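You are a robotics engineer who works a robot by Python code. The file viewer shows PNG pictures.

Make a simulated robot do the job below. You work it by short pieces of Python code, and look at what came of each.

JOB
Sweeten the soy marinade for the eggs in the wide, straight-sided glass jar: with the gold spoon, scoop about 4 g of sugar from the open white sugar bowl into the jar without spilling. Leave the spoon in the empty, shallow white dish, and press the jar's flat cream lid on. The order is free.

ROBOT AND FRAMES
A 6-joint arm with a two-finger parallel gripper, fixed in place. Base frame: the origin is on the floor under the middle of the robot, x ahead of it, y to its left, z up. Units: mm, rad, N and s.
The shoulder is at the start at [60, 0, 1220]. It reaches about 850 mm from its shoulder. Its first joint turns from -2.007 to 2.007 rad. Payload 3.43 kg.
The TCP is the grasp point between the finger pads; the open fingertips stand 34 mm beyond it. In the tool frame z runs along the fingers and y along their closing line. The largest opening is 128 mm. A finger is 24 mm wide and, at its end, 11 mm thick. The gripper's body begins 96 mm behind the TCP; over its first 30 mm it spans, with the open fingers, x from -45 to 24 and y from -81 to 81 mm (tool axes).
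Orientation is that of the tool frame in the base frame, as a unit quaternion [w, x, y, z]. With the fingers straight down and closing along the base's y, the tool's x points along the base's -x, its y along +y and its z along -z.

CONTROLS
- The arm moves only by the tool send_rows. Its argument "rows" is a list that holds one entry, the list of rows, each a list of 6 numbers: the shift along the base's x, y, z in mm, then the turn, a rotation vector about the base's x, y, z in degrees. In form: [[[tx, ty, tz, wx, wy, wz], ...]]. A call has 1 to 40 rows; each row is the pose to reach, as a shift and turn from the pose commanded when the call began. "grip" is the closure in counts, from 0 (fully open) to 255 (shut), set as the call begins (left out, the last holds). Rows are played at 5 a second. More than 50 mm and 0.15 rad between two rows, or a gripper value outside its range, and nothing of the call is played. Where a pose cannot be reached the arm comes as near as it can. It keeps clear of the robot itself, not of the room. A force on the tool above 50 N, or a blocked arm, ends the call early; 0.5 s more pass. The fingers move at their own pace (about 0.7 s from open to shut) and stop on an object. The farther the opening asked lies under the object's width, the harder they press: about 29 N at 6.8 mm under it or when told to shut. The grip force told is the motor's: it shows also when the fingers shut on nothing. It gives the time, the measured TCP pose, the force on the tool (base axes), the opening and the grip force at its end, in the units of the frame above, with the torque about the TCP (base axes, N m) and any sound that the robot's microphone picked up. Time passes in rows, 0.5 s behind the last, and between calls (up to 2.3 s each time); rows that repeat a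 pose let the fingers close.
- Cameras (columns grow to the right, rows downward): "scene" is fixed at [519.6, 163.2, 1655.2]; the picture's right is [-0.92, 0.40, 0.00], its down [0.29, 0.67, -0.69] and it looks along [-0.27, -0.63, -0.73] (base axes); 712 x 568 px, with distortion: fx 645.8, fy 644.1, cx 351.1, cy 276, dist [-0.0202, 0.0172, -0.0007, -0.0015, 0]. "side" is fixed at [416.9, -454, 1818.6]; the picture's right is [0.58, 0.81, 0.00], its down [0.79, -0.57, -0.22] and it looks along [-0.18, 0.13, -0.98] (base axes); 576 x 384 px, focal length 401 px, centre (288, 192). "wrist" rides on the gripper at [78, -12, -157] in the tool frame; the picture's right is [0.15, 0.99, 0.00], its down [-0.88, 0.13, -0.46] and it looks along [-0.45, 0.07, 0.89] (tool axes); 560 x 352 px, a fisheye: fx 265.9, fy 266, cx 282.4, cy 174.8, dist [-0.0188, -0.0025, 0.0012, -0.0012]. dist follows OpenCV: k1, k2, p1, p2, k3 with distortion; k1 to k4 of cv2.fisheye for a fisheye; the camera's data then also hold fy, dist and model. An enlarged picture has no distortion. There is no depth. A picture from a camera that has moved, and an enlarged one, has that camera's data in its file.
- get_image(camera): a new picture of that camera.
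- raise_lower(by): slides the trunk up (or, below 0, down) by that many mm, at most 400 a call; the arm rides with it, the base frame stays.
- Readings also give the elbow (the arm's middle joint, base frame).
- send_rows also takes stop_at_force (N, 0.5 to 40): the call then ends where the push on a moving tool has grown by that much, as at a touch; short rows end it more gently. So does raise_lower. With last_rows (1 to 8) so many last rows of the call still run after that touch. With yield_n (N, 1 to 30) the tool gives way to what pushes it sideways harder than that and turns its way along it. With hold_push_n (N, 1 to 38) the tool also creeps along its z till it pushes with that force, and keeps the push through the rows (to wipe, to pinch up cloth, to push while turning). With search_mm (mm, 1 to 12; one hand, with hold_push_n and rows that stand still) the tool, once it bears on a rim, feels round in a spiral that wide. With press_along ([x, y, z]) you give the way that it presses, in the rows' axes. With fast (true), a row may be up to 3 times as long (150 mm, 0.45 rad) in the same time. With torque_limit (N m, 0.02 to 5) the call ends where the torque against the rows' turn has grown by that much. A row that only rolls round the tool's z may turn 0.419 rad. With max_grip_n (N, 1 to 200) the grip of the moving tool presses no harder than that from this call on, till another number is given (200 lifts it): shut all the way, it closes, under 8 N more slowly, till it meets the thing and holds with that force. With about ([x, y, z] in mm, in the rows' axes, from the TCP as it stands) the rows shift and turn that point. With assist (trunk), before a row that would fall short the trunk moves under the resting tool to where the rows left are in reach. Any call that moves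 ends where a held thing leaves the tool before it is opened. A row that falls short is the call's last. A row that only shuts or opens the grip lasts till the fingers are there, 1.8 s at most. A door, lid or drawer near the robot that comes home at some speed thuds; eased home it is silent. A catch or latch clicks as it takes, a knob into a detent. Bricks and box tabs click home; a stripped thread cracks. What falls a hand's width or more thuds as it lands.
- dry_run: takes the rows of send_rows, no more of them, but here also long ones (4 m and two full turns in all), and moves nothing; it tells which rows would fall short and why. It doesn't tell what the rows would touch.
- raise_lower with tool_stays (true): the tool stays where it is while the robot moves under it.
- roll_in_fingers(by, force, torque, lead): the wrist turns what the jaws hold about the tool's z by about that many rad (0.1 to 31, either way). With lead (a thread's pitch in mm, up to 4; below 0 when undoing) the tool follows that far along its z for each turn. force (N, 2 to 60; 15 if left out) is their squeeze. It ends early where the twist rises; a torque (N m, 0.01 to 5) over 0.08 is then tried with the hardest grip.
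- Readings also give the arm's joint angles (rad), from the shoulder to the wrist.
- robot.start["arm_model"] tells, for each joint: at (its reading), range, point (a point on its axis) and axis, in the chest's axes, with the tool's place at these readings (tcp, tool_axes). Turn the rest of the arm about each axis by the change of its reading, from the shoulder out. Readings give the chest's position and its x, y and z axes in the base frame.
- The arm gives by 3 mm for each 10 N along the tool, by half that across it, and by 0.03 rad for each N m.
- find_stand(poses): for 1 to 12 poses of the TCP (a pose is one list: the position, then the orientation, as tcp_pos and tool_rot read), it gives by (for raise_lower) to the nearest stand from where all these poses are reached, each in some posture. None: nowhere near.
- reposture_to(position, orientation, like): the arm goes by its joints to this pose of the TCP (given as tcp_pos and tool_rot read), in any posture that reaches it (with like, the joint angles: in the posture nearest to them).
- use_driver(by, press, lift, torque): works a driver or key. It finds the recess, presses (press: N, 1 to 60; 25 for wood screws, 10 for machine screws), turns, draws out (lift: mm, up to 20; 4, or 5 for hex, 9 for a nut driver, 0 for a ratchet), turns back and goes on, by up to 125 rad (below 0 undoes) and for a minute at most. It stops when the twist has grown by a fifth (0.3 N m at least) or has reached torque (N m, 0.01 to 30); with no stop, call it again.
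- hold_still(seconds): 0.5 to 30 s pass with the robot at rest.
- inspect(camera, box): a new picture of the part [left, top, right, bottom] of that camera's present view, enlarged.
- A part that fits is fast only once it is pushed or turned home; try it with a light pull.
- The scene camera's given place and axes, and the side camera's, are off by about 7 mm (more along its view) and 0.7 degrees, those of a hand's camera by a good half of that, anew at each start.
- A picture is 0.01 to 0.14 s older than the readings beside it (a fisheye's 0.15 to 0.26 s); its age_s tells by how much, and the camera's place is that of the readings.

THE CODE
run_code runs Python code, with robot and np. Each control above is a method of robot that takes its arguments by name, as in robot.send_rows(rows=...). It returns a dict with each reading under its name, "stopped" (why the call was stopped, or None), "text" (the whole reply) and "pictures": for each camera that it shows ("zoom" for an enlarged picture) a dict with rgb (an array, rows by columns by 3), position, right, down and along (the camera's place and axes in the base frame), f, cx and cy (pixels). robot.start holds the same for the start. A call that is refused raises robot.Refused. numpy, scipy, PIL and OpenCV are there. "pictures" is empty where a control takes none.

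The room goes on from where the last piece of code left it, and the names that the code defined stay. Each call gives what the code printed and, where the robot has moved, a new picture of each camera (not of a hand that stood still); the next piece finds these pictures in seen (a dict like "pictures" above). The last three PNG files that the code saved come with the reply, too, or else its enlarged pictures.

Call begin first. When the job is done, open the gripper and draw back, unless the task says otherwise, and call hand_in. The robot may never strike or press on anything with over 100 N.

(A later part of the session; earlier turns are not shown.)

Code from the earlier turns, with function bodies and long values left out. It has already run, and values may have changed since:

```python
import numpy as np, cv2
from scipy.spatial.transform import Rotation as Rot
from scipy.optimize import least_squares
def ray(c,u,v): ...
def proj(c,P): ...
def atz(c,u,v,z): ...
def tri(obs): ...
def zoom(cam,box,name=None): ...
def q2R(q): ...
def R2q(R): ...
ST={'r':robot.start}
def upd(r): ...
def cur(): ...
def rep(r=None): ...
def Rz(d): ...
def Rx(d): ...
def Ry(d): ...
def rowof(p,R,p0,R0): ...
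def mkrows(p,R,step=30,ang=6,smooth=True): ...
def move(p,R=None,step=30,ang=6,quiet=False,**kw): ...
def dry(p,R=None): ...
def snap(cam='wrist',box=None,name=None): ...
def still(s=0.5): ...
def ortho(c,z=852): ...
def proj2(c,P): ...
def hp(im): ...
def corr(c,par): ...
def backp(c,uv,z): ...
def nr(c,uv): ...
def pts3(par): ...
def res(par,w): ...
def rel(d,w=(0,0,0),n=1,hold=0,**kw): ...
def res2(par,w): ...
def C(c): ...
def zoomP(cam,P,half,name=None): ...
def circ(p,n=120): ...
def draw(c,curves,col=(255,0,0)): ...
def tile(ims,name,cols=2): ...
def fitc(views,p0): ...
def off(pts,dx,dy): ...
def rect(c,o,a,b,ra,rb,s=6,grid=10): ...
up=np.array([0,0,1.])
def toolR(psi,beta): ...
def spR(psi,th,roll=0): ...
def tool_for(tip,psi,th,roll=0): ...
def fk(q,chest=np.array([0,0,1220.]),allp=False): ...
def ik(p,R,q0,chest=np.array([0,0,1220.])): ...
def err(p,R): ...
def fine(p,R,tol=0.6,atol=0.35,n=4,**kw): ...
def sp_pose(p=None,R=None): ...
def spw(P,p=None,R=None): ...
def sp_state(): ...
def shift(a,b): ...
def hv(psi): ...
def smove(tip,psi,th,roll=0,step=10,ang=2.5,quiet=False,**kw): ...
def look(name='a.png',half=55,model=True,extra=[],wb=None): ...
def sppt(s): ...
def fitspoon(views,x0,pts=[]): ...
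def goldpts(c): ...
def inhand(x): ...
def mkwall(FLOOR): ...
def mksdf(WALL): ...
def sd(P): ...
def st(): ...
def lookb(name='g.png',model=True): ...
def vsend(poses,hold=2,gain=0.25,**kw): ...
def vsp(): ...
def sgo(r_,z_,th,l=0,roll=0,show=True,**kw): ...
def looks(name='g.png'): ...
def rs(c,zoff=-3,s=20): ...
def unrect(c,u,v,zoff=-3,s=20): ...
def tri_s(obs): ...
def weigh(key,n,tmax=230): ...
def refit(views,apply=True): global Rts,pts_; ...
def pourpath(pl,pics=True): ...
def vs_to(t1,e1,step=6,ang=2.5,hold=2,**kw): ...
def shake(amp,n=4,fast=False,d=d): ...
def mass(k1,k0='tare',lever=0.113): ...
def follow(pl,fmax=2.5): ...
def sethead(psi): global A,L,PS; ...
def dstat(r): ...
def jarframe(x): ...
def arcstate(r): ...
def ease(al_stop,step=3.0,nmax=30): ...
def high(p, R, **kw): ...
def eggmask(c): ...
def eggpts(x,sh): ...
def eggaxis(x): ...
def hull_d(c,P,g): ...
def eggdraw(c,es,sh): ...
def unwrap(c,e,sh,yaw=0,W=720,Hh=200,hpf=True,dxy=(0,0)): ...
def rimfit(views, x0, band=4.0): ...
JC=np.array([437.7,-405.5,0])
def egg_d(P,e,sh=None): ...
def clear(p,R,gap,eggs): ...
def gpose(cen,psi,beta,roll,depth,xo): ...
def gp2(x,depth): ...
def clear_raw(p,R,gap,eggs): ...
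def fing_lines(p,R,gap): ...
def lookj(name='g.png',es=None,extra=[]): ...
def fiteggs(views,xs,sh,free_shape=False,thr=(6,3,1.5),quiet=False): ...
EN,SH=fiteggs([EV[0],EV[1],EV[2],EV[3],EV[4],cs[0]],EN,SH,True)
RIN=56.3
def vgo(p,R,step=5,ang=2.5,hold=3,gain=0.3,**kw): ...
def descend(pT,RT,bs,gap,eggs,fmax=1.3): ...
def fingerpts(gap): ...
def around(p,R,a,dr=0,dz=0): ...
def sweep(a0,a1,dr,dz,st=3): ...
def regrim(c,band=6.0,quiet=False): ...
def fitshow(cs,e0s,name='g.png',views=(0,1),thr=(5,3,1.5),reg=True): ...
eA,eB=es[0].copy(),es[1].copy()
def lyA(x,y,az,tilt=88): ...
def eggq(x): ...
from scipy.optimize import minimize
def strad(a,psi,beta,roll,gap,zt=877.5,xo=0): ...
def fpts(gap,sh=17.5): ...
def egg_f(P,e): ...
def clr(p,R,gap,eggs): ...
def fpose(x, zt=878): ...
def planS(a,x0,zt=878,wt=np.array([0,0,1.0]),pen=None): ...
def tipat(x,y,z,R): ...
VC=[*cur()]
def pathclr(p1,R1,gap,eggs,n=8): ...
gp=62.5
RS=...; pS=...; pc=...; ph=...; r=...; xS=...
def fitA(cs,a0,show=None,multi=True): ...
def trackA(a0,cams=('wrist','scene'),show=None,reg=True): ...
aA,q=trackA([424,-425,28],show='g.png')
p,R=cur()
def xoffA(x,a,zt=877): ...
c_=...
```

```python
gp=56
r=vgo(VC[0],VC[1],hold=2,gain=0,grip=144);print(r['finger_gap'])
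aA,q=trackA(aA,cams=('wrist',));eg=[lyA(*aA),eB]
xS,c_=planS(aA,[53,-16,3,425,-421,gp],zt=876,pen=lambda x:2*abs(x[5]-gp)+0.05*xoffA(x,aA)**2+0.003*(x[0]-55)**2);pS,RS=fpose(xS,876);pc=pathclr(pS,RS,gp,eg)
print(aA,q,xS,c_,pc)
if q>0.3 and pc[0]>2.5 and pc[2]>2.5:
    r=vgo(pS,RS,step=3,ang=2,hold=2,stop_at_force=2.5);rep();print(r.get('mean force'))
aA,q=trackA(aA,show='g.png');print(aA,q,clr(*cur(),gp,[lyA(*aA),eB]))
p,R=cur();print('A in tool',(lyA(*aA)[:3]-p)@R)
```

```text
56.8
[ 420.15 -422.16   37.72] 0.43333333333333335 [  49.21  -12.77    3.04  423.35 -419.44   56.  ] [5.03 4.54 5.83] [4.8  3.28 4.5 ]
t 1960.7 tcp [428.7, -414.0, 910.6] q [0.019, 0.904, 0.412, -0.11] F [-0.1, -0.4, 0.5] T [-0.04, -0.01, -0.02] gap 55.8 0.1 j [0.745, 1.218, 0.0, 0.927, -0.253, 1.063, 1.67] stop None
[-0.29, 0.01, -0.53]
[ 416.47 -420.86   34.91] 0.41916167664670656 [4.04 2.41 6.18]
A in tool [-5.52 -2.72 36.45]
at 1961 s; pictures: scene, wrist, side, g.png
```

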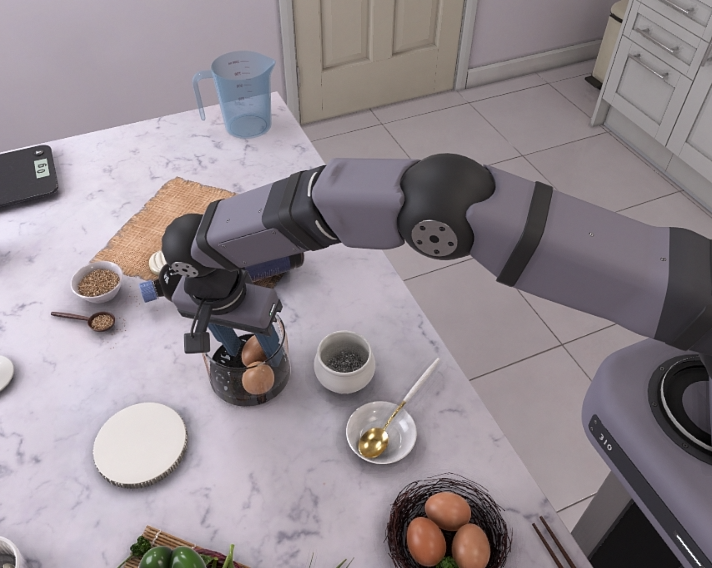

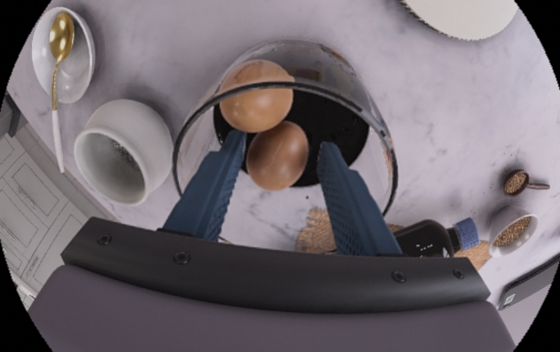

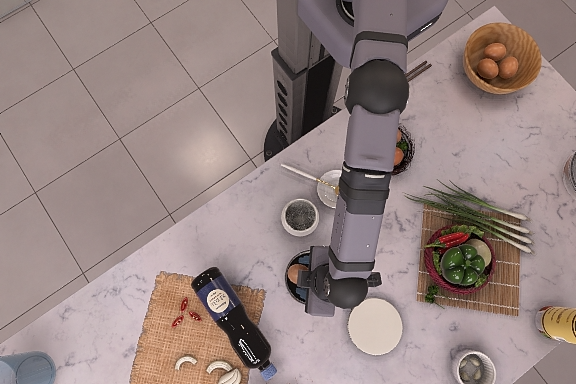

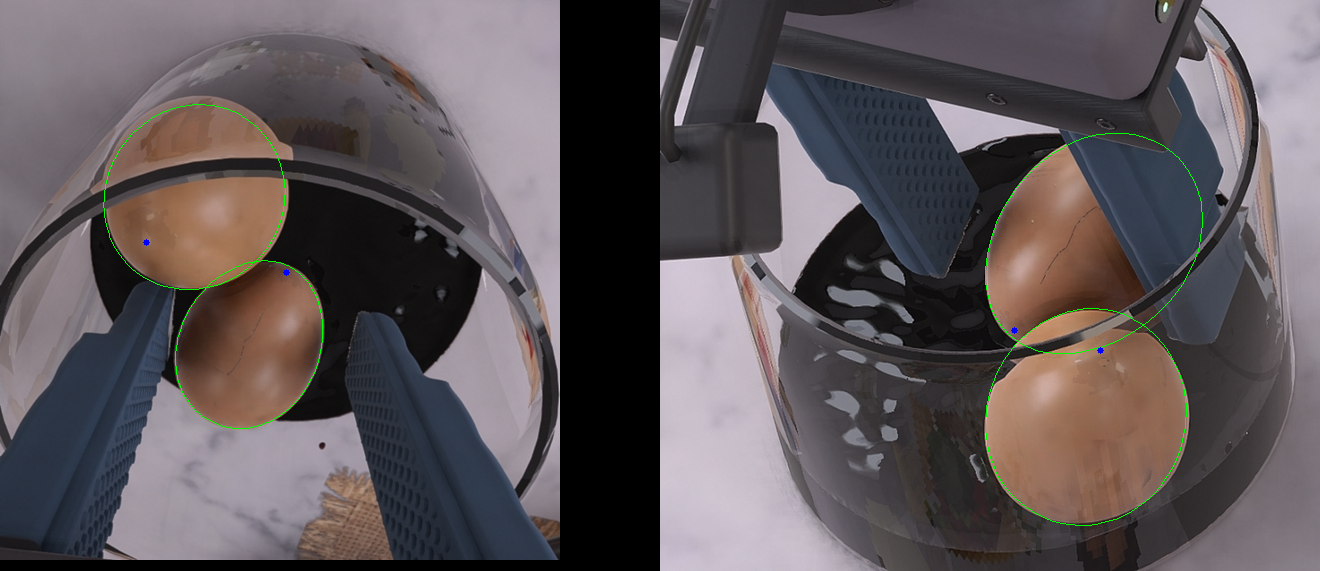

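```python
p,R=cur();pt=VC[0]+R[:,2]*7-R[:,1]*1.0
print(clr(pt,R,51,[lyA(*aA),eB]))
r=vgo(VC[0],VC[1],hold=1,gain=0,grip=153);print(r['finger_gap'])
r=vgo(pt,VC[1],step=2.5,hold=2,stop_at_force=2.5);rep();print(r.get('mean force'))
if not r['stopped']:
    r=vgo(VC[0],VC[1],hold=8,gain=0,grip=255,max_grip_n=3);rep();print(r.get('mean force'))
aA,q=trackA(aA,show='g.png');print(aA,q,clr(*cur(),r['finger_gap'],[lyA(*aA),eB]))
p,R=cur();print('A in tool',(lyA(*aA)[:3]-p)@R)
```

```text
[ 4.66 -0.34  5.77]
51.9
t 1965.8 tcp [426.8, -413.5, 900.8] q [0.022, 0.903, 0.413, -0.115] F [-0.2, -1.0, 0.4] T [-0.03, 0.02, 0.0] gap 51.9 0.0 j [0.745, 1.227, 0.0, 0.939, -0.265, 1.042, 1.682] stop None
[-0.1, -0.15, 0.14]
t 1972.7 tcp [426.8, -413.4, 900.9] q [0.022, 0.903, 0.413, -0.115] F [-0.2, 1.2, -1.4] T [0.02, -0.03, 0.02] gap 44.5 3.9 j [0.745, 1.227, 0.0, 0.939, -0.265, 1.042, 1.682] stop None
[-0.06, 0.1, 0.04]
[ 419.79 -420.77   36.07] 0.34375 [ 6.39 -0.87  4.63]
A in tool [-4.36  0.94 26.15]
at 1973 s; pictures: scene, wrist, side, g.png
```

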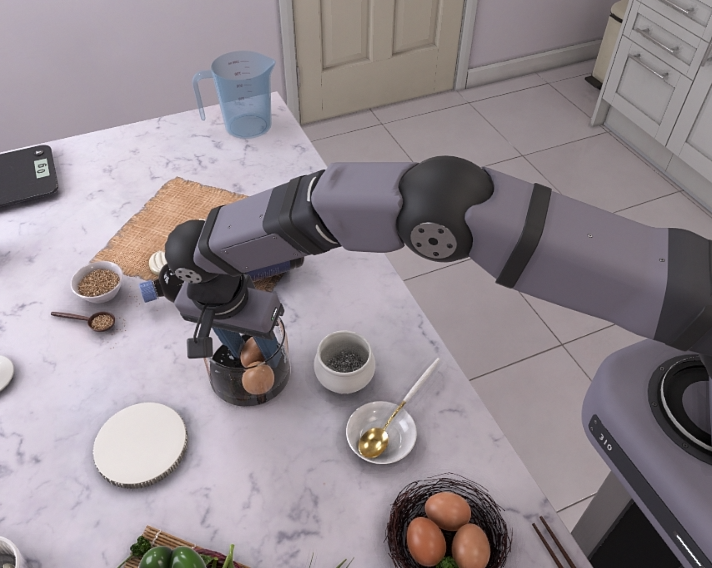

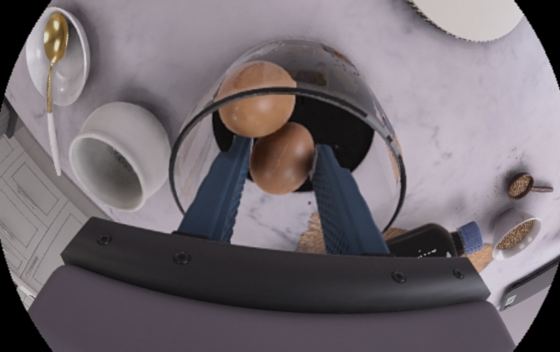

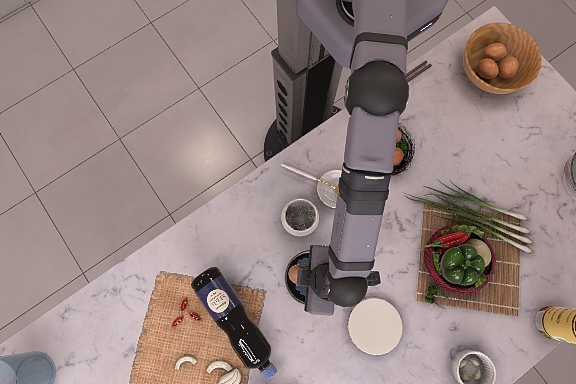

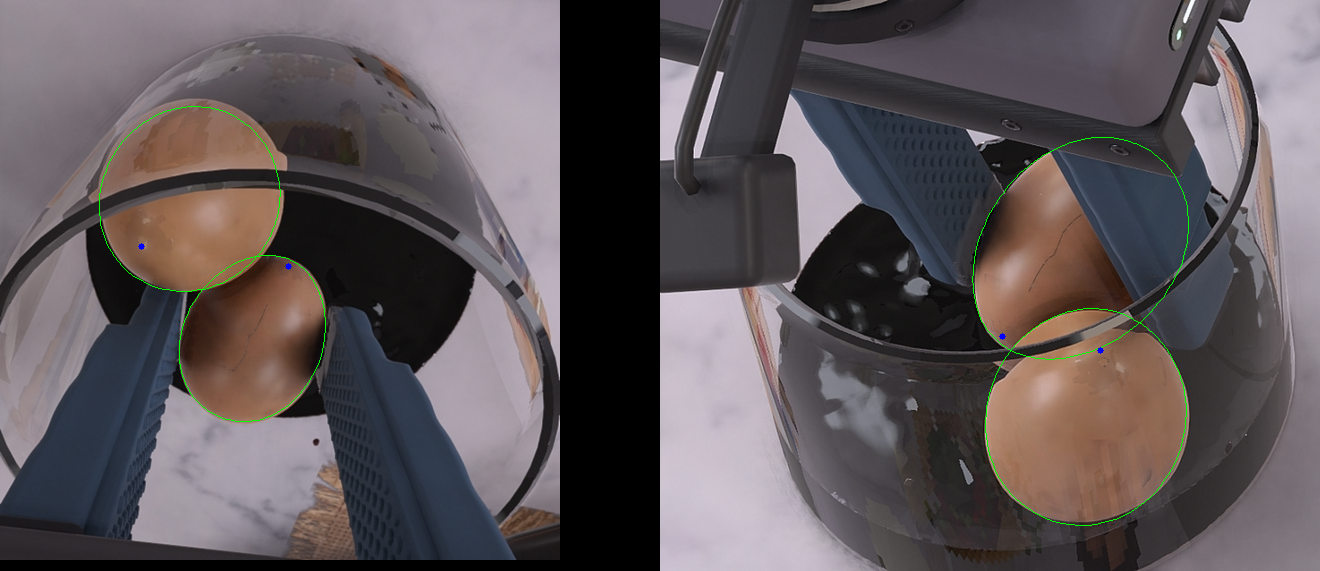

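```python
def mk_e(c,ax):
    v=np.cross([0,0,1.],ax);s=np.linalg.norm(v);return np.r_[c,(v/s*np.arctan2(s,ax[2]))[:2] if s>1e-6 else [0,0]]
def hold_e(e,p,R): return ((e[:3]-p)@R,eggaxis(e)@R)
def held(H,p,R): return mk_e(p+R@H[0],R@H[1])
def allclr(p,R,gap,H):
    e=held(H,p,R);P=eggq(e);c=clr(p,R,gap,[eB]);ins=P[:,2]<946
    return np.round([c[0],c[1],RIN-np.hypot(*(P[ins]-JC)[:,:2].T).max() if ins.any() else 99,egg_f(P,eB).min(),P[:,2].min()-854.2],1)
pA,RA=cur();HA=hold_e(lyA(*aA),pA,RA);VG=[VC[0].copy(),VC[1].copy()]
def rotJ(p,R,a,d=(0,0,0)): return JC+Rz(a)@(p-JC)+d,Rz(a)@R
for a in (0,10,20,35,55): print(a,allclr(*rotJ(pA,RA,a,[0,0,3]),44.5,HA))
r=vsend([rotJ(*VG,0,[0,0,1.5]),rotJ(*VG,0,[0,0,3.5])]+[rotJ(*VG,a,[0,0,3.5]) for a in np.linspace(0,56,20)[1:]],4,0.3,stop_at_force=2.5);rep();print(r.get('mean force'))
p,R=cur();eAh=held(HA,p,R)
cs=lookj();es,cr=fitshow(cs,[eAh,eB]);print(eAh,hold_e(es[0],p,R),HA)
```

```text
0 [6.4 5.4 3.3 2.1 3. ]
10 [6.4 9.7 3.3 3.3 2.9]
20 [ 6.4 13.9  3.3  4.3  2.9]
35 [ 6.4 19.8  3.3  5.   2.9]
55 [ 6.4 18.8  3.3  5.3  2.9]
t 1980.9 tcp [439.5, -419.4, 905.8] q [0.071, 0.606, 0.787, -0.09] F [0.2, 0.9, 0.0] T [0.0, 0.01, 0.0] gap 44.5 4.5 j [0.764, 1.073, 0.0, 1.246, -0.264, 0.675, 0.742] stop None
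[-0.01, 0.01, -0.41]
wrist rim offset [-0.73 -1.14 -1.16] 48 0.010206060343918466
centre [ 441.23 -427.38  879.51] axis [-0.04  1.    0.02] tilt 89 az 92 bottom z 857.2 top 901.7
centre [ 433.28 -369.44  883.72] axis [-0.25  0.46  0.85] tilt 32 az 118 bottom z 855.7 top 911.1
shape [59.02 44.47  0.07] rms 0.43582294917758335 off [-0.56  0.87  0.    0.04]
rho 22.2 az -81  wallgap 4.7
rho 36.3 az 97  wallgap -3.6
[ 441.59 -429.22  881.25   -1.53   -0.05] (array([-2.14,  1.15, 27.42]), array([ 0.95,  0.21, -0.25])) (array([-4.36,  0.94, 26.15]), array([ 0.94,  0.22, -0.27]))
at 1982 s; pictures: scene, wrist, side, g.png
```

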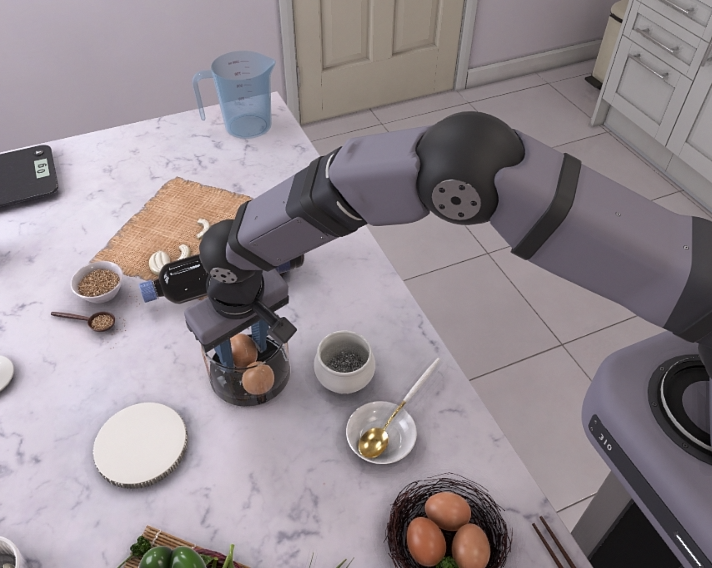

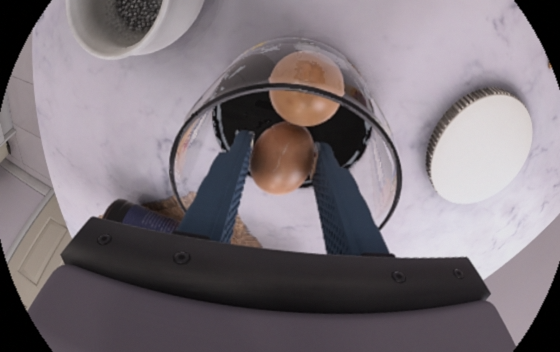

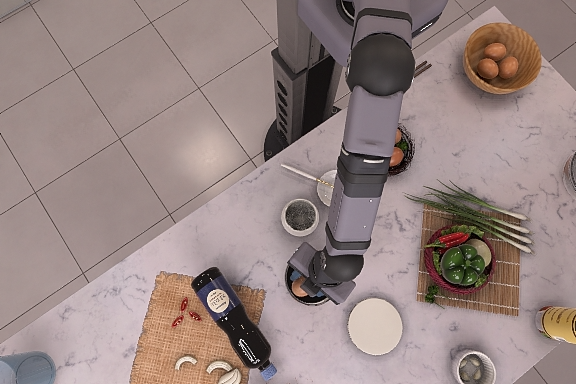

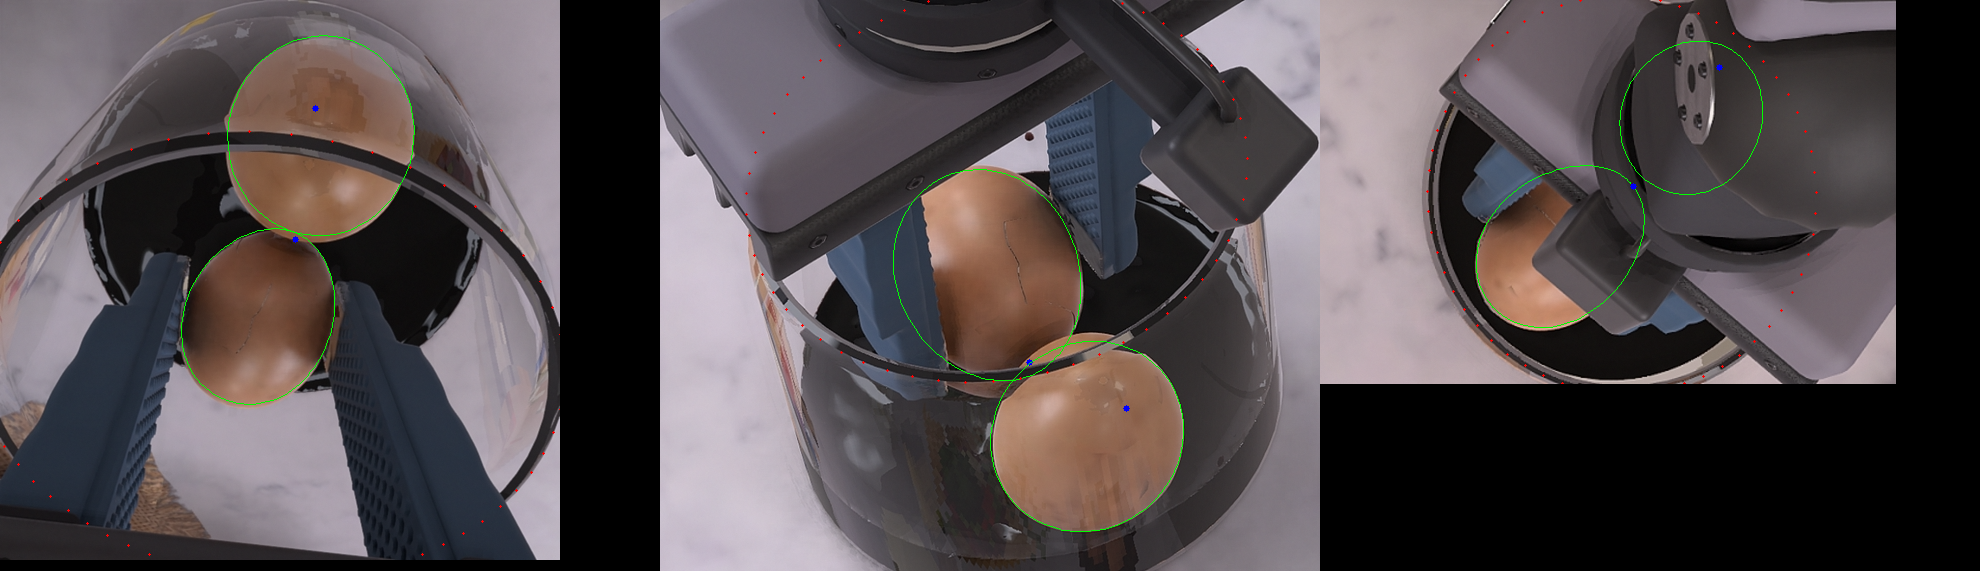

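```python
eAn=es[0].copy()
tile([unwrap(cr[0],eAn,SH),unwrap(cr[1],eAn,SH)],'h.png',2)
```

```text
at 1982 s; pictures: h.png
```

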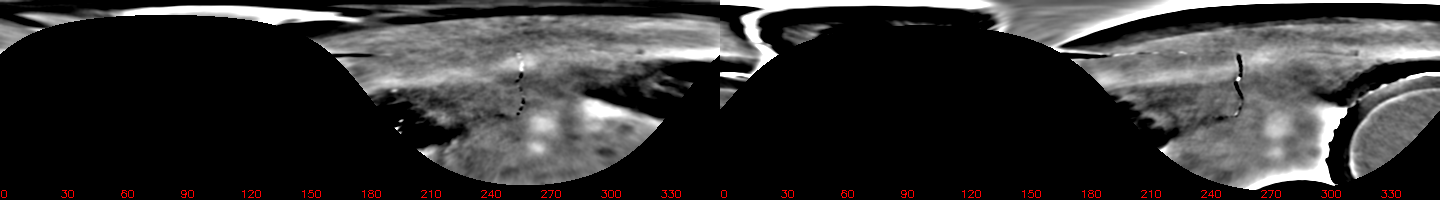

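```python
p,R=cur();HA=hold_e(eAn,p,R);print(HA)
def gam_of(R,ax):
    s=np.cross(up,ax);s/=np.linalg.norm(s);u=np.cross(ax,s);y=R[:,1]*np.sign(R[:,1]@s)
    return np.degrees(np.arctan2(y@u,y@s))
print('gamma now',gam_of(R,eggaxis(eAn)))
ax0=eggaxis(eAn);R0=R.copy()
def heldpose(x,g):  # x=[ex,ey,yaw,pitch]; roll g about the egg axis
    ax=Rz(x[2])@ax0;Rn=Rot.from_rotvec(ax*np.radians(g)).as_matrix()@Rz(x[2])@R0
    return np.array([x[0],x[1],876.5])-Rn@HA[0],Rn
def softmin(c,k=0.4): return -np.log(np.exp(-np.array(c)/k).sum())*k
def allclr_raw(p,R,gap,H):
    e=held(H,p,R);P=eggq(e);c=clr(p,R,gap,[eB]);ins=P[:,2]<946
    return np.array([c[0],c[1],RIN-np.hypot(*(P[ins]-JC)[:,:2].T).max() if ins.any() else 99,egg_f(P,eB).min(),P[:,2].min()-854.2])
for g in (10,15,20,25,30):
    s=minimize(lambda x:-softmin(allclr_raw(*heldpose(x,g),49,HA)[:4])+0.002*x[2]**2,[436,-427,0],method='Nelder-Mead',options=dict(initial_simplex=[[436,-427,0],[431,-427,0],[436,-424,0],[436,-427,8]]))
    pp,RR=heldpose(s.x,g);print(g,s.x,allclr(pp,RR,49,HA),gam_of(RR,Rz(s.x[2])@ax0),(pp+fpts(49)@RR.T)[:,2].min())
```

```text
(array([-2.14,  1.15, 27.42]), array([ 0.95,  0.21, -0.25]))
gamma now 3.5357362123119245
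10 [ 437.95 -427.05    3.56] [ 2.7 16.5  5.3  3.   0.2] 13.535736212311923 859.949345297954
15 [ 433.86 -425.32    8.32] [ 1.1 10.3  7.1  1.5  0.1] 18.53573621231192 857.5788030670176
20 [ 424.51 -421.83    4.1 ] [-1.6  4.8  8.  -0.6  0.2] 23.535736212311928 855.355541994234
25 [ 417.31 -419.94    0.17] [-5.2  2.4  5.3 -0.1  0.1] 28.53573621231193 853.2964824388088
30 [ 412.02 -421.24    0.13] [-9.3  2.   0.7  3.6  0.1] 33.535736212311924 851.4172950872527
at 1982 s; pictures: none, as the robot has not moved
```

```python
u=hv(92)
r=vgo(VC[0]+u*2.5,VC[1],step=2,hold=3,stop_at_force=2.5);print(allclr(*cur(),44.5,HA),r.get('mean force'))
def press_floor(target=1.2,nmax=9,st=1.0):
    for k in range(nmax):
        r=vgo(VC[0]+[0,0,-st],VC[1],step=1,hold=5,gain=0.0,stop_at_force=3.5);print(cur()[0],r.get('mean force'),r['finger_gap'],r['stopped'] or '')
        if r['stopped'] or r['mean force'][2]>target: break
    return r
r=press_floor()
c0=zoomP('wrist',eAn[:3],40)
r=vgo(VC[0]-u*7,VC[1],step=1,hold=4,gain=0,stop_at_force=3);rep();print(r.get('mean force'))
c1=zoomP('wrist',eAn[:3]-u*7,40);tile([c0['rgb'],c1['rgb']],'h.png',2)
cs=lookj();es,cr=fitshow(cs,[held(HA,*cur()),eB]);print(hold_e(es[0],*cur()),HA)
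```

```text
[ 7.4 19.   5.9  2.8  4.5] [-0.34, -0.27, -0.29]
[ 438.2 -416.7  905.7] [0.26, 0.15, -0.55] 44.5 
[ 439.2 -417.   904.7] [0.3, -0.02, -0.54] 44.5 
[ 439.2 -415.7  904.6] [0.37, 0.16, -0.64] 44.5 
[ 438.2 -417.5  902.3] [-0.06, 0.25, 0.86] 44.0 
[ 439.1 -416.6  902.1] [-0.33, 0.42, 1.21] 44.0 
t 1995.9 tcp [438.3, -423.7, 902.4] q [0.07, 0.606, 0.787, -0.09] F [-0.5, 2.9, 0.2] T [0.04, 0.02, -0.04] gap 43.7 2.2 j [0.77, 1.096, 0.0, 1.216, -0.258, 0.684, 0.731] stop None
[-0.96, 1.79, 0.37]
wrist rim offset [ 0.36 -2.12 -1.79] 52 0.016127168424965532
centre [ 441.18 -430.82  877.26] axis [-0.08  0.99  0.09] tilt 85 az 95 bottom z 854.7 top 899.4
centre [ 433.21 -369.73  883.94] axis [-0.24  0.49  0.84] tilt 33 az 116 bottom z 856.1 top 911.2
shape [59.02 44.47  0.07] rms 0.43633275527941734 off [-0.53  0.96  0.01  0.04]
rho 25.6 az -82  wallgap 1.3
rho 36.0 az 97  wallgap -3.5
(array([-1.92,  2.44, 26.1 ]), array([ 0.94,  0.16, -0.31])) (array([-2.14,  1.15, 27.42]), array([ 0.95,  0.21, -0.25]))
at 1998 s; pictures: scene, wrist, side, h.png, g.png
```

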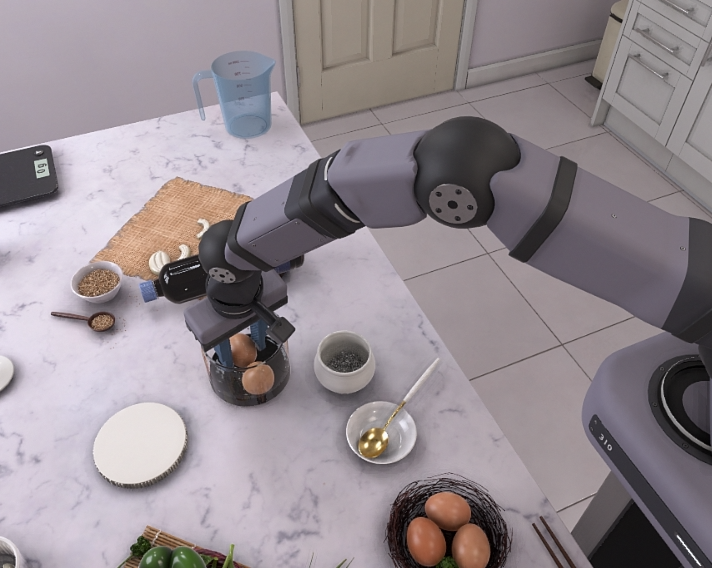

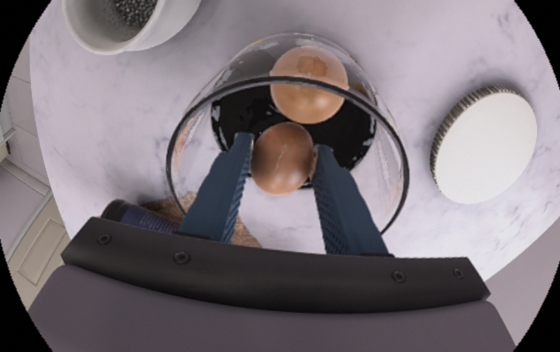

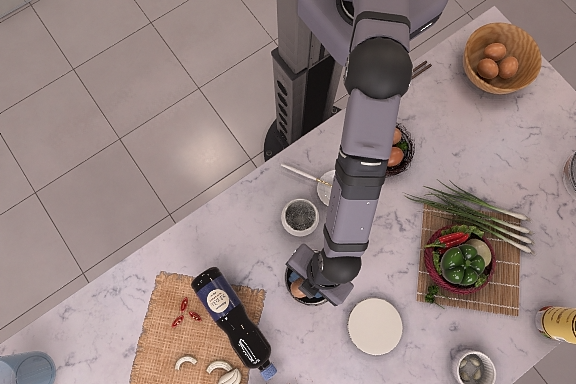

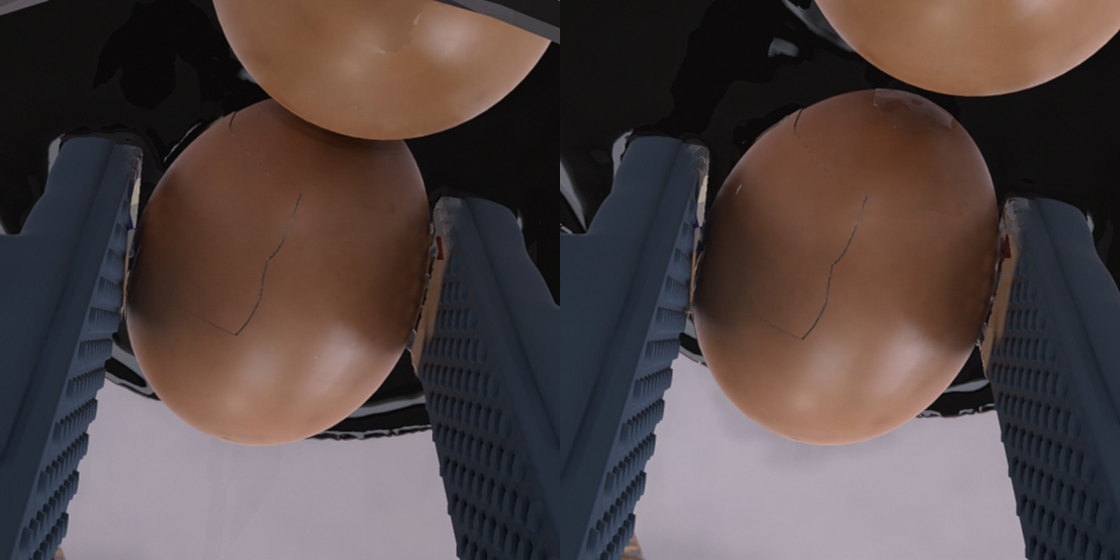

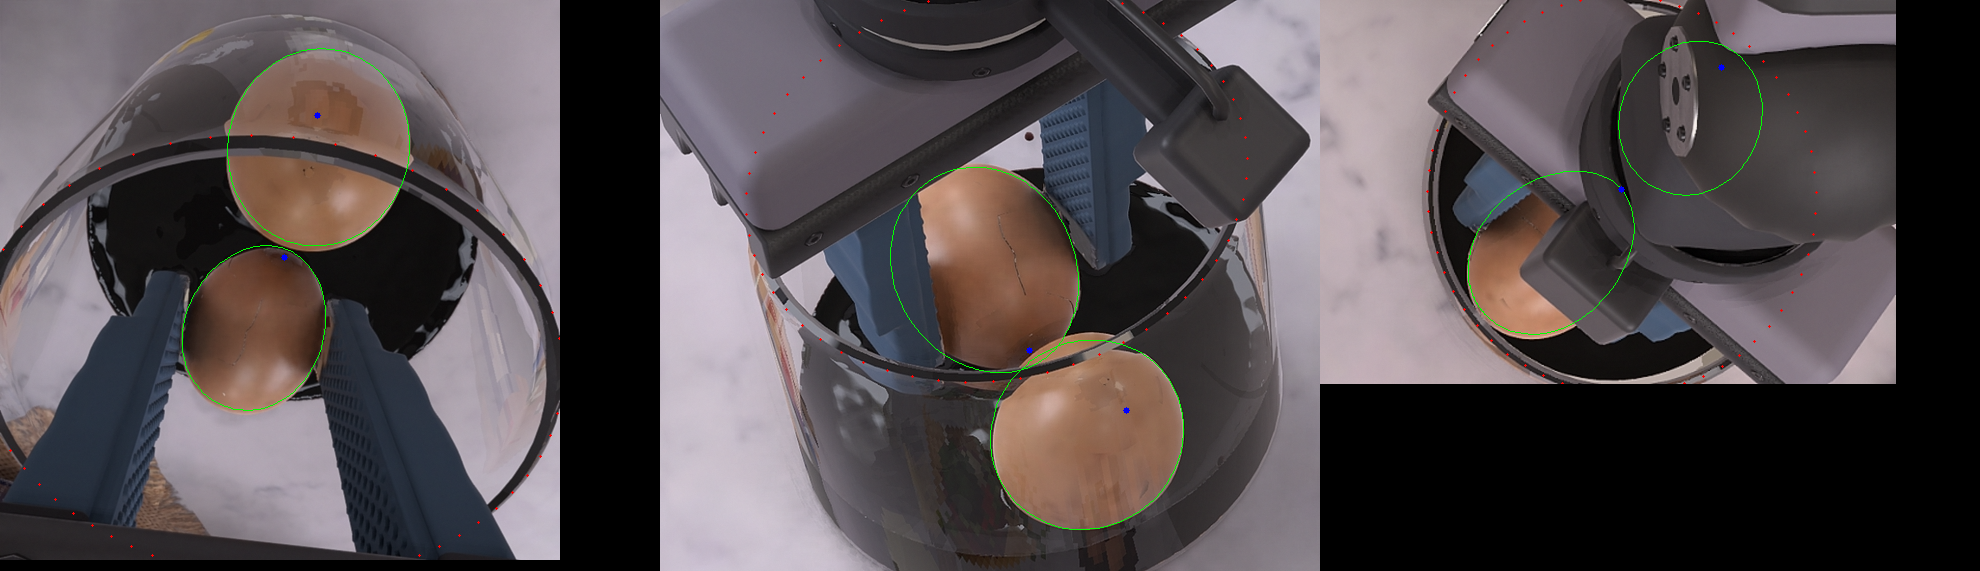

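```python
p,R=cur();HA=hold_e(es[0],p,R);HA=(np.array([-2.0,1.0,27.0]),HA[1]);ax0=R@HA[1];R0=R.copy()
r=vgo(VC[0]+u*3+[0,0,3],VC[1],step=2,hold=3,stop_at_force=3);print(allclr(*cur(),44.5,HA),r.get('mean force'))
g=10
s=minimize(lambda x:-softmin(allclr_raw(*heldpose(x,g),48,HA)[:4])+0.002*x[2]**2,[436,-427,0],method='Nelder-Mead',options=dict(initial_simplex=[[436,-427,0],[431,-427,0],[436,-424,0],[436,-427,8]]))
pp,RR=heldpose(s.x,g);print(s.x,allclr(pp,RR,48,HA),gam_of(RR,Rz(s.x[2])@ax0))
r=vgo(pp+[0,0,2.5],RR,step=2,ang=1.5,hold=4,stop_at_force=2.5);rep();print(allclr(*cur(),48,HA),r.get('mean force'))
if not r['stopped']:
    r=press_floor(target=-0.1,nmax=6)
cs=lookj();es,cr=fitshow(cs,[held(HA,*cur()),eB]);print(hold_e(es[0],*cur()),HA)
tile([unwrap(cr[0],es[0],SH),unwrap(cr[1],es[0],SH)],'h.png',2)
```

```text
[ 5.7 20.5  3.8  4.8  1. ] [-0.15, 0.06, -0.32]
[ 438.2  -427.08    3.61] [ 3.  16.3  5.4  3.3 -0.1] 14.181800471714496
t 2004.4 tcp [439.8, -419.1, 904.2] q [0.014, 0.565, 0.812, -0.146] F [0.1, 0.4, -0.1] T [0.05, 0.01, 0.0] gap 43.7 2.6 j [0.707, 1.168, 0.0, 1.066, -0.377, 0.887, 0.747] stop None
[ 2.4 16.5  5.   3.6  1.9] [0.04, 0.01, -0.21]
[ 440.4 -419.4  905.2] [0.06, 0.08, -0.5] 43.7 
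[ 441.  -418.8  903. ] [0.19, -0.19, -0.65] 43.7 
[ 440.1 -418.   901.9] [-0.07, 0.02, -0.55] 43.7 
[ 440.1 -418.   901.9] [-0.05, -0.04, -0.32] 43.7 
[ 439.2 -419.2  899.8] [-0.13, -0.32, 1.45] 43.7 
wrist rim offset [ 0.14 -0.69 -1.22] 59 0.028231495206995305
centre [ 438.54 -426.84  877.65] axis [-0.17  0.98  0.09] tilt 85 az 100 bottom z 855.2 top 899.8
centre [ 433.3  -369.57  884.15] axis [-0.21  0.47  0.86] tilt 31 az 114 bottom z 856.1 top 911.6
shape [59.02 44.47  0.07] rms 0.414653987692261 off [-0.35  0.74  0.01  0.03]
rho 21.4 az -88  wallgap 5.5
rho 36.2 az 97  wallgap -3.5
(array([-2.59,  1.93, 23.21]), array([ 0.94,  0.14, -0.31])) (array([-2.,  1., 27.]), array([ 0.94,  0.16, -0.31]))
at 2013 s; pictures: scene, wrist, side, g.png, h.png
```

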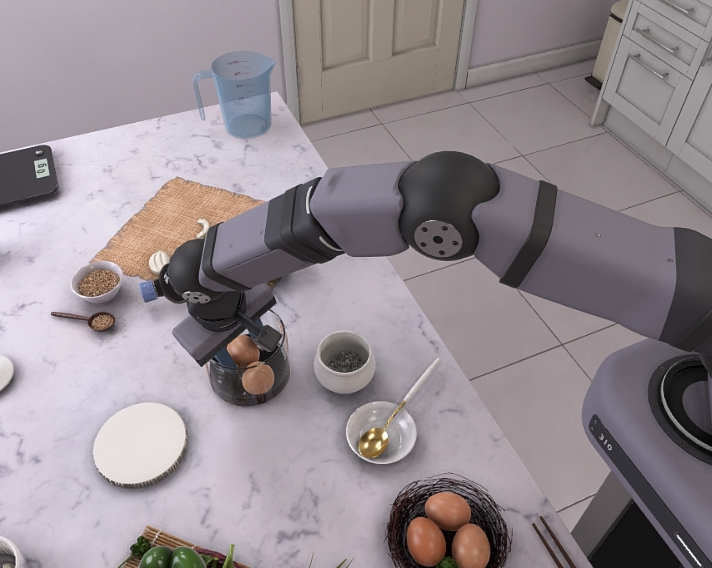

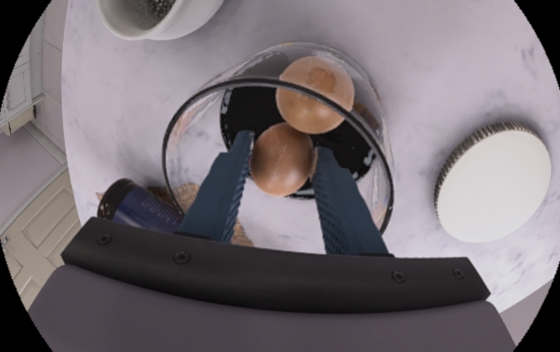

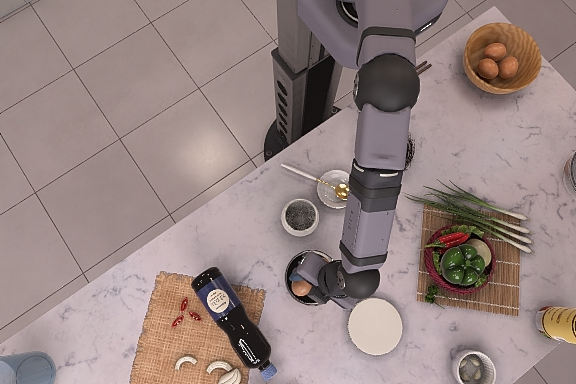

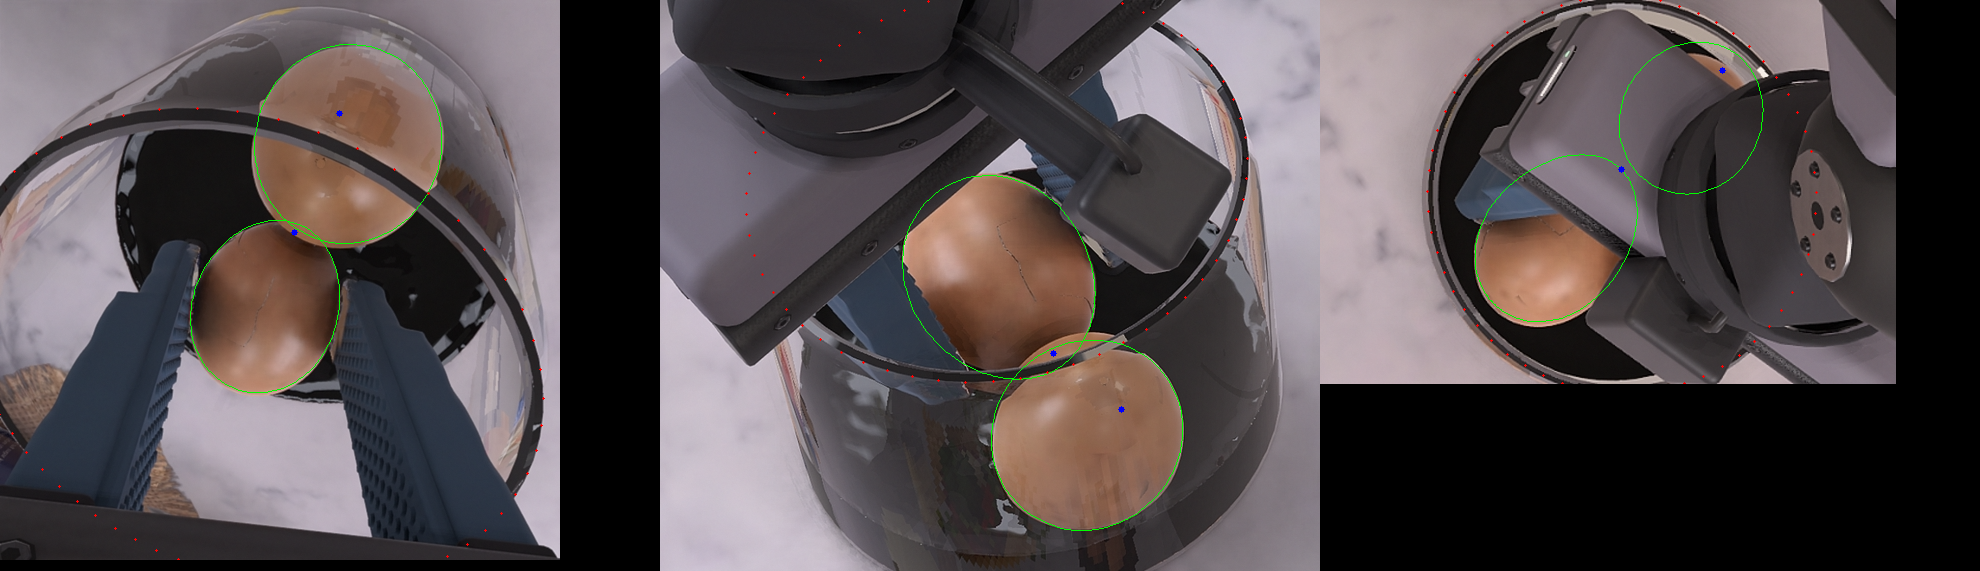

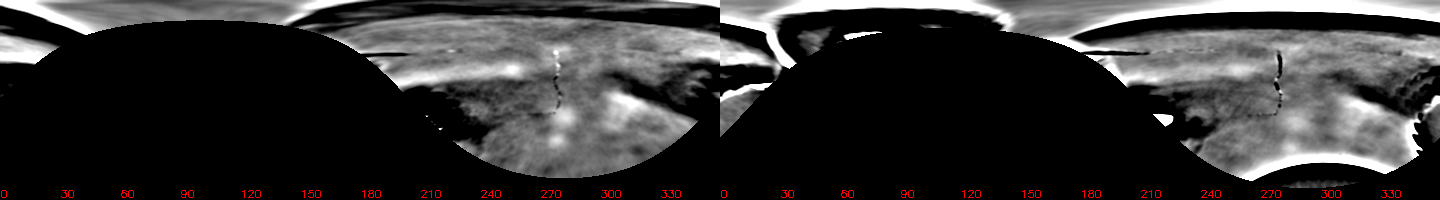

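```python
def corral(cen,az,beta,gam,xt=0,zt=29.5):
    R=Rot.from_rotvec(hv(az)*np.radians(gam)).as_matrix()@toolR(az,beta)
    return np.array([cen[0],cen[1],876.5])-R@np.array([xt,0,zt]),R
print(gam_of(corral([0,0],100,-15,10)[1],hv(100)))
def bestcorral(gam,gap=48,az0=98,xt=0,beta=None):
    def f(x):
        p,R=corral(x[:2],x[2],x[3] if beta is None else beta,gam,xt);P=eggq(lyA(x[0],x[1],x[2]))
        c=np.r_[clr(p,R,gap,[eB]),RIN-np.hypot(*(P-JC)[:,:2].T).max()+1,egg_f(P,eB).min()]
        return -softmin(c)+0.004*(x[2]-az0)**2
    x0=np.array([440,-427,az0,-15.]);s=minimize(f,x0,method='Nelder-Mead',options=dict(initial_simplex=[x0]+[x0+np.eye(4)[i]*[4,3,5,5][i] for i in range(4)]))
    x=s.x
    if beta is not None: x[3]=beta
    p,R=corral(x[:2],x[2],x[3],gam,xt);print(gam,x,clr(p,R,gap,[eB]),-s.fun);return x,p,R
for g in (-12,-15,-18,12,15,18): bestcorral(g)
xc,pc_,Rc_=bestcorral(-14)
print('path',pathclr(pc_,Rc_,48,[eB]))
r=vgo(VC[0]+[0,0,1.5],VC[1],hold=5,gain=0,grip=160);rep()
r=vgo(pc_,Rc_,step=2,ang=2,hold=3,stop_at_force=2.5);rep();print(r.get('mean force'))
aA,q=trackA([xc[0],xc[1],xc[2]],show='g.png');print(aA,q);p,R=cur();print('A in tool',(lyA(*aA)[:3]-p)@R,'gam',gam_of(R,hv(aA[2])))
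tile([unwrap(c,lyA(*aA),SH) for c in ST['cs']],'h.png',2)
```

```text
9.999999999999998
-12 [ 445.74 -426.41   96.17  -15.17] [ 3.36 21.67] 3.219029029651864
-15 [ 447.8  -424.55   93.18  -13.27] [ 2.32 18.23] 2.093203270235514
-18 [ 451.19 -421.88   93.54  -11.23] [ 1.16 15.49] 0.9656882755385089
12 [ 435.79 -427.72  100.13  -15.11] [ 3.4  21.15] 3.249087901981525
15 [ 433.07 -426.38  102.69  -13.11] [ 2.39 17.74] 2.173635186437576
18 [ 429.23 -424.68  102.97  -10.98] [ 1.27 14.64] 1.0413996608216656
-14 [ 446.57 -425.41   92.71  -13.92] [ 2.67 18.99] 2.451601607755185
path [ 1.96 15.67]
t 2016.3 tcp [439.7, -419.1, 901.3] q [0.014, 0.566, 0.812, -0.146] F [0.2, 0.8, 1.1] T [-0.05, 0.05, 0.0] gap 48.0 0.2 j [0.707, 1.178, 0.0, 1.059, -0.379, 0.883, 0.749] stop None
t 2020.4 tcp [439.0, -418.4, 904.6] q [0.171, 0.689, 0.705, 0.005] F [0.9, -0.4, 0.4] T [0.0, 0.02, 0.0] gap 47.9 0.0 j [0.853, 0.976, 0.0, 1.499, 0.115, 0.328, 0.592] stop None
[-0.21, 0.16, 0.19]
[ 445.28 -430.47  104.42] 0.43333333333333335
A in tool [-5.09 -1.38 30.86] gam -14.300765589356429
at 2021 s; pictures: scene, wrist, side, g.png, h.png
```

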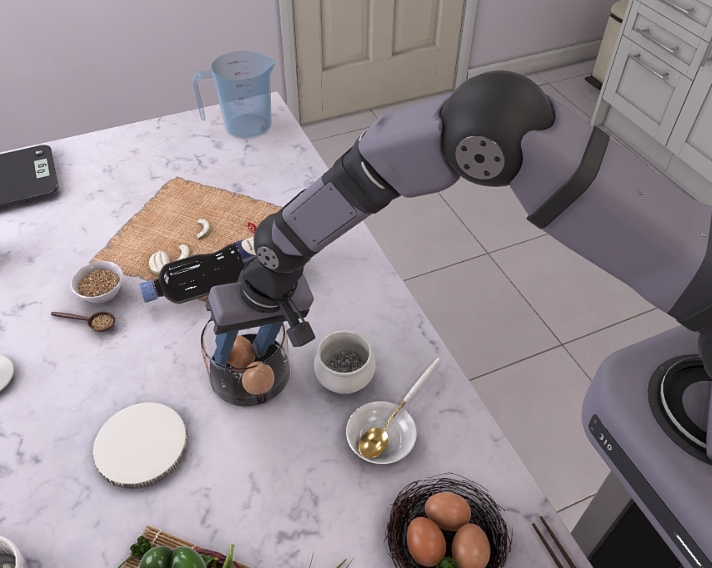

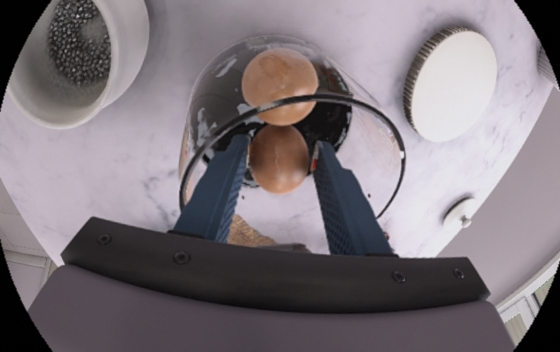

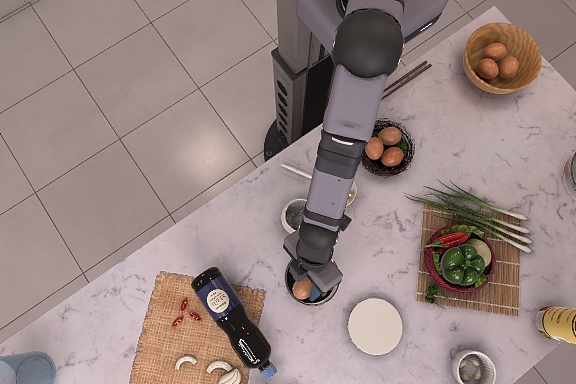

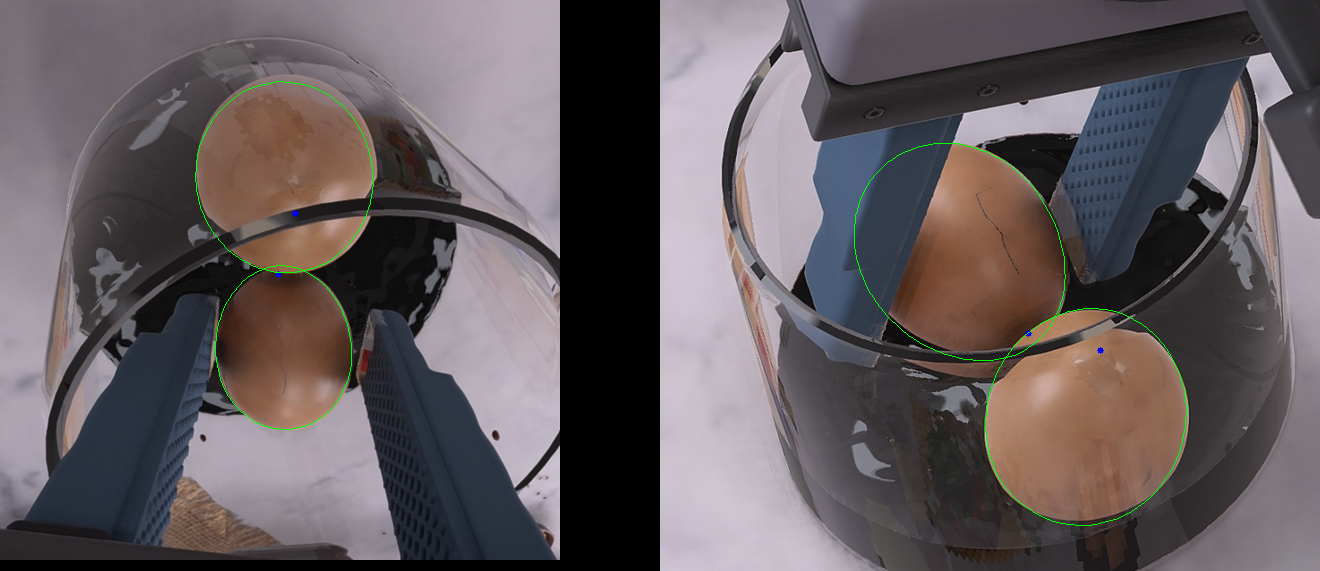

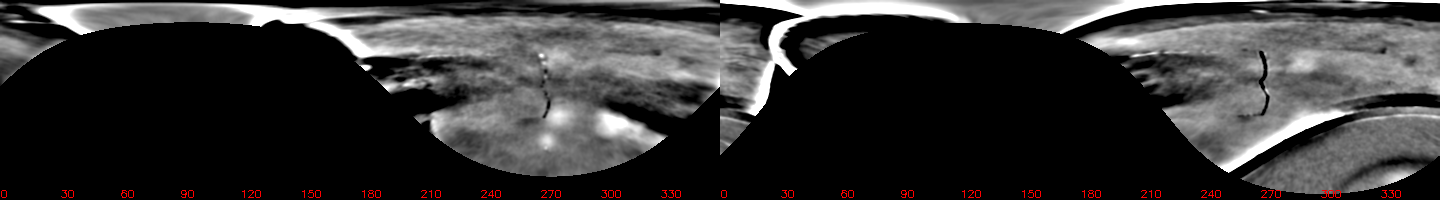

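```python
def rollcycle(aA,g=28):
    global HA,ax0,R0
    r=vgo(VC[0],VC[1],hold=8,gain=0,grip=255,max_grip_n=3);rep()
    aA,q=trackA(aA,show='g1.png');p,R=cur();e=lyA(*aA);HA=hold_e(e,p,R);HA=(np.array([HA[0][0],0.5,HA[0][2]]),HA[1]);print(aA,q,HA)
    assert q>0.25 and 42<r['finger_gap']<47 and HA[0][2]<33 and abs(HA[0][0])<10
    ax0=R@HA[1];R0=R.copy()
    s=minimize(lambda x:-softmin(allclr_raw(*heldpose(x,g),47.5,HA)[:4])+0.002*x[2]**2,[434,-427,0],method='Nelder-Mead',options=dict(initial_simplex=[[434,-427,0],[430,-427,0],[434,-424,0],[434,-427,8]]))
    x0=np.r_[e[:2],0];poses=[]
    for t in np.linspace(0,1,16):
        pp,RR=heldpose(x0+(s.x-x0)*t,g*t);poses.append((pp+[0,0,2.5],RR))
    c=np.min([allclr(*q_,44.5,HA) for q_ in poses],0);print(s.x,c,allclr(*heldpose(s.x,g),47.5,HA))
    assert c[:4].min()>0.8
    r=vsend(poses,4,0.3,stop_at_force=2.5);rep();print(allclr(*cur(),47.5,HA),r.get('mean force'))
    if not r['stopped']: r=press_floor(target=-0.15,nmax=7)
    return r
r=rollcycle(aA)
cs=lookj();es,cr=fitshow(cs,[held(HA,*cur()),eB]);print(hold_e(es[0],*cur()),HA)
tile([unwrap(cr[0],es[0],SH),unwrap(cr[1],es[0],SH)],'h.png',2)
```

```text
t 2030.2 tcp [438.9, -418.4, 904.7] q [0.171, 0.691, 0.702, 0.005] F [-0.4, -0.2, 1.4] T [-0.01, -0.02, 0.01] gap 45.1 3.1 j [0.852, 0.976, 0.0, 1.499, 0.11, 0.328, 0.604] stop None
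[ 446.54 -425.16   85.98] 0.39267015706806285 (array([ 0.13,  0.5 , 30.08]), array([ 0.96,  0.12, -0.24]))
[ 434.7  -426.8    10.26] [ 3.8 18.8  5.5  2.4  2.5] [ 2.6 18.9  5.5  2.9  0.1]
t 2037.3 tcp [438.8, -419.6, 908.2] q [-0.002, 0.603, 0.784, -0.146] F [-0.8, 0.6, -0.3] T [-0.03, 0.01, 0.0] gap 45.1 4.1 j [0.709, 1.204, 0.0, 0.976, -0.356, 0.979, 0.808] stop None
[ 2.6 18.3  6.1  2.2  2.8] [-0.07, -0.08, -0.13]
[ 438.3 -420.6  908.2] [-0.15, 0.0, -0.51] 45.1 
[ 439.2 -420.5  905.9] [-0.07, 0.02, -0.48] 45.1 
[ 439.8 -419.3  906.4] [-0.03, 0.14, -0.07] 45.1 
wrist rim offset [ 0.49 -0.34 -1.22] 57 0.03106798565954705
centre [ 434.21 -426.38  876.82] axis [-0.19  0.97  0.14] tilt 82 az 101 bottom z 854.1 top 899.0
centre [ 433.02 -371.1   882.07] axis [-0.23  0.45  0.86] tilt 31 az 117 bottom z 854.0 top 909.6
shape [59.02 44.47  0.07] rms 0.4039693329503801 off [0.01 0.65 0.02 0.02]
rho 21.2 az -100  wallgap 6.2
rho 34.7 az 98  wallgap -1.9
(array([ 0.03, -0.06, 30.93]), array([ 0.95,  0.01, -0.32])) (array([ 0.13,  0.5 , 30.08]), array([ 0.96,  0.12, -0.24]))
at 2043 s; pictures: scene, wrist, side, g1.png, g.png, h.png
```

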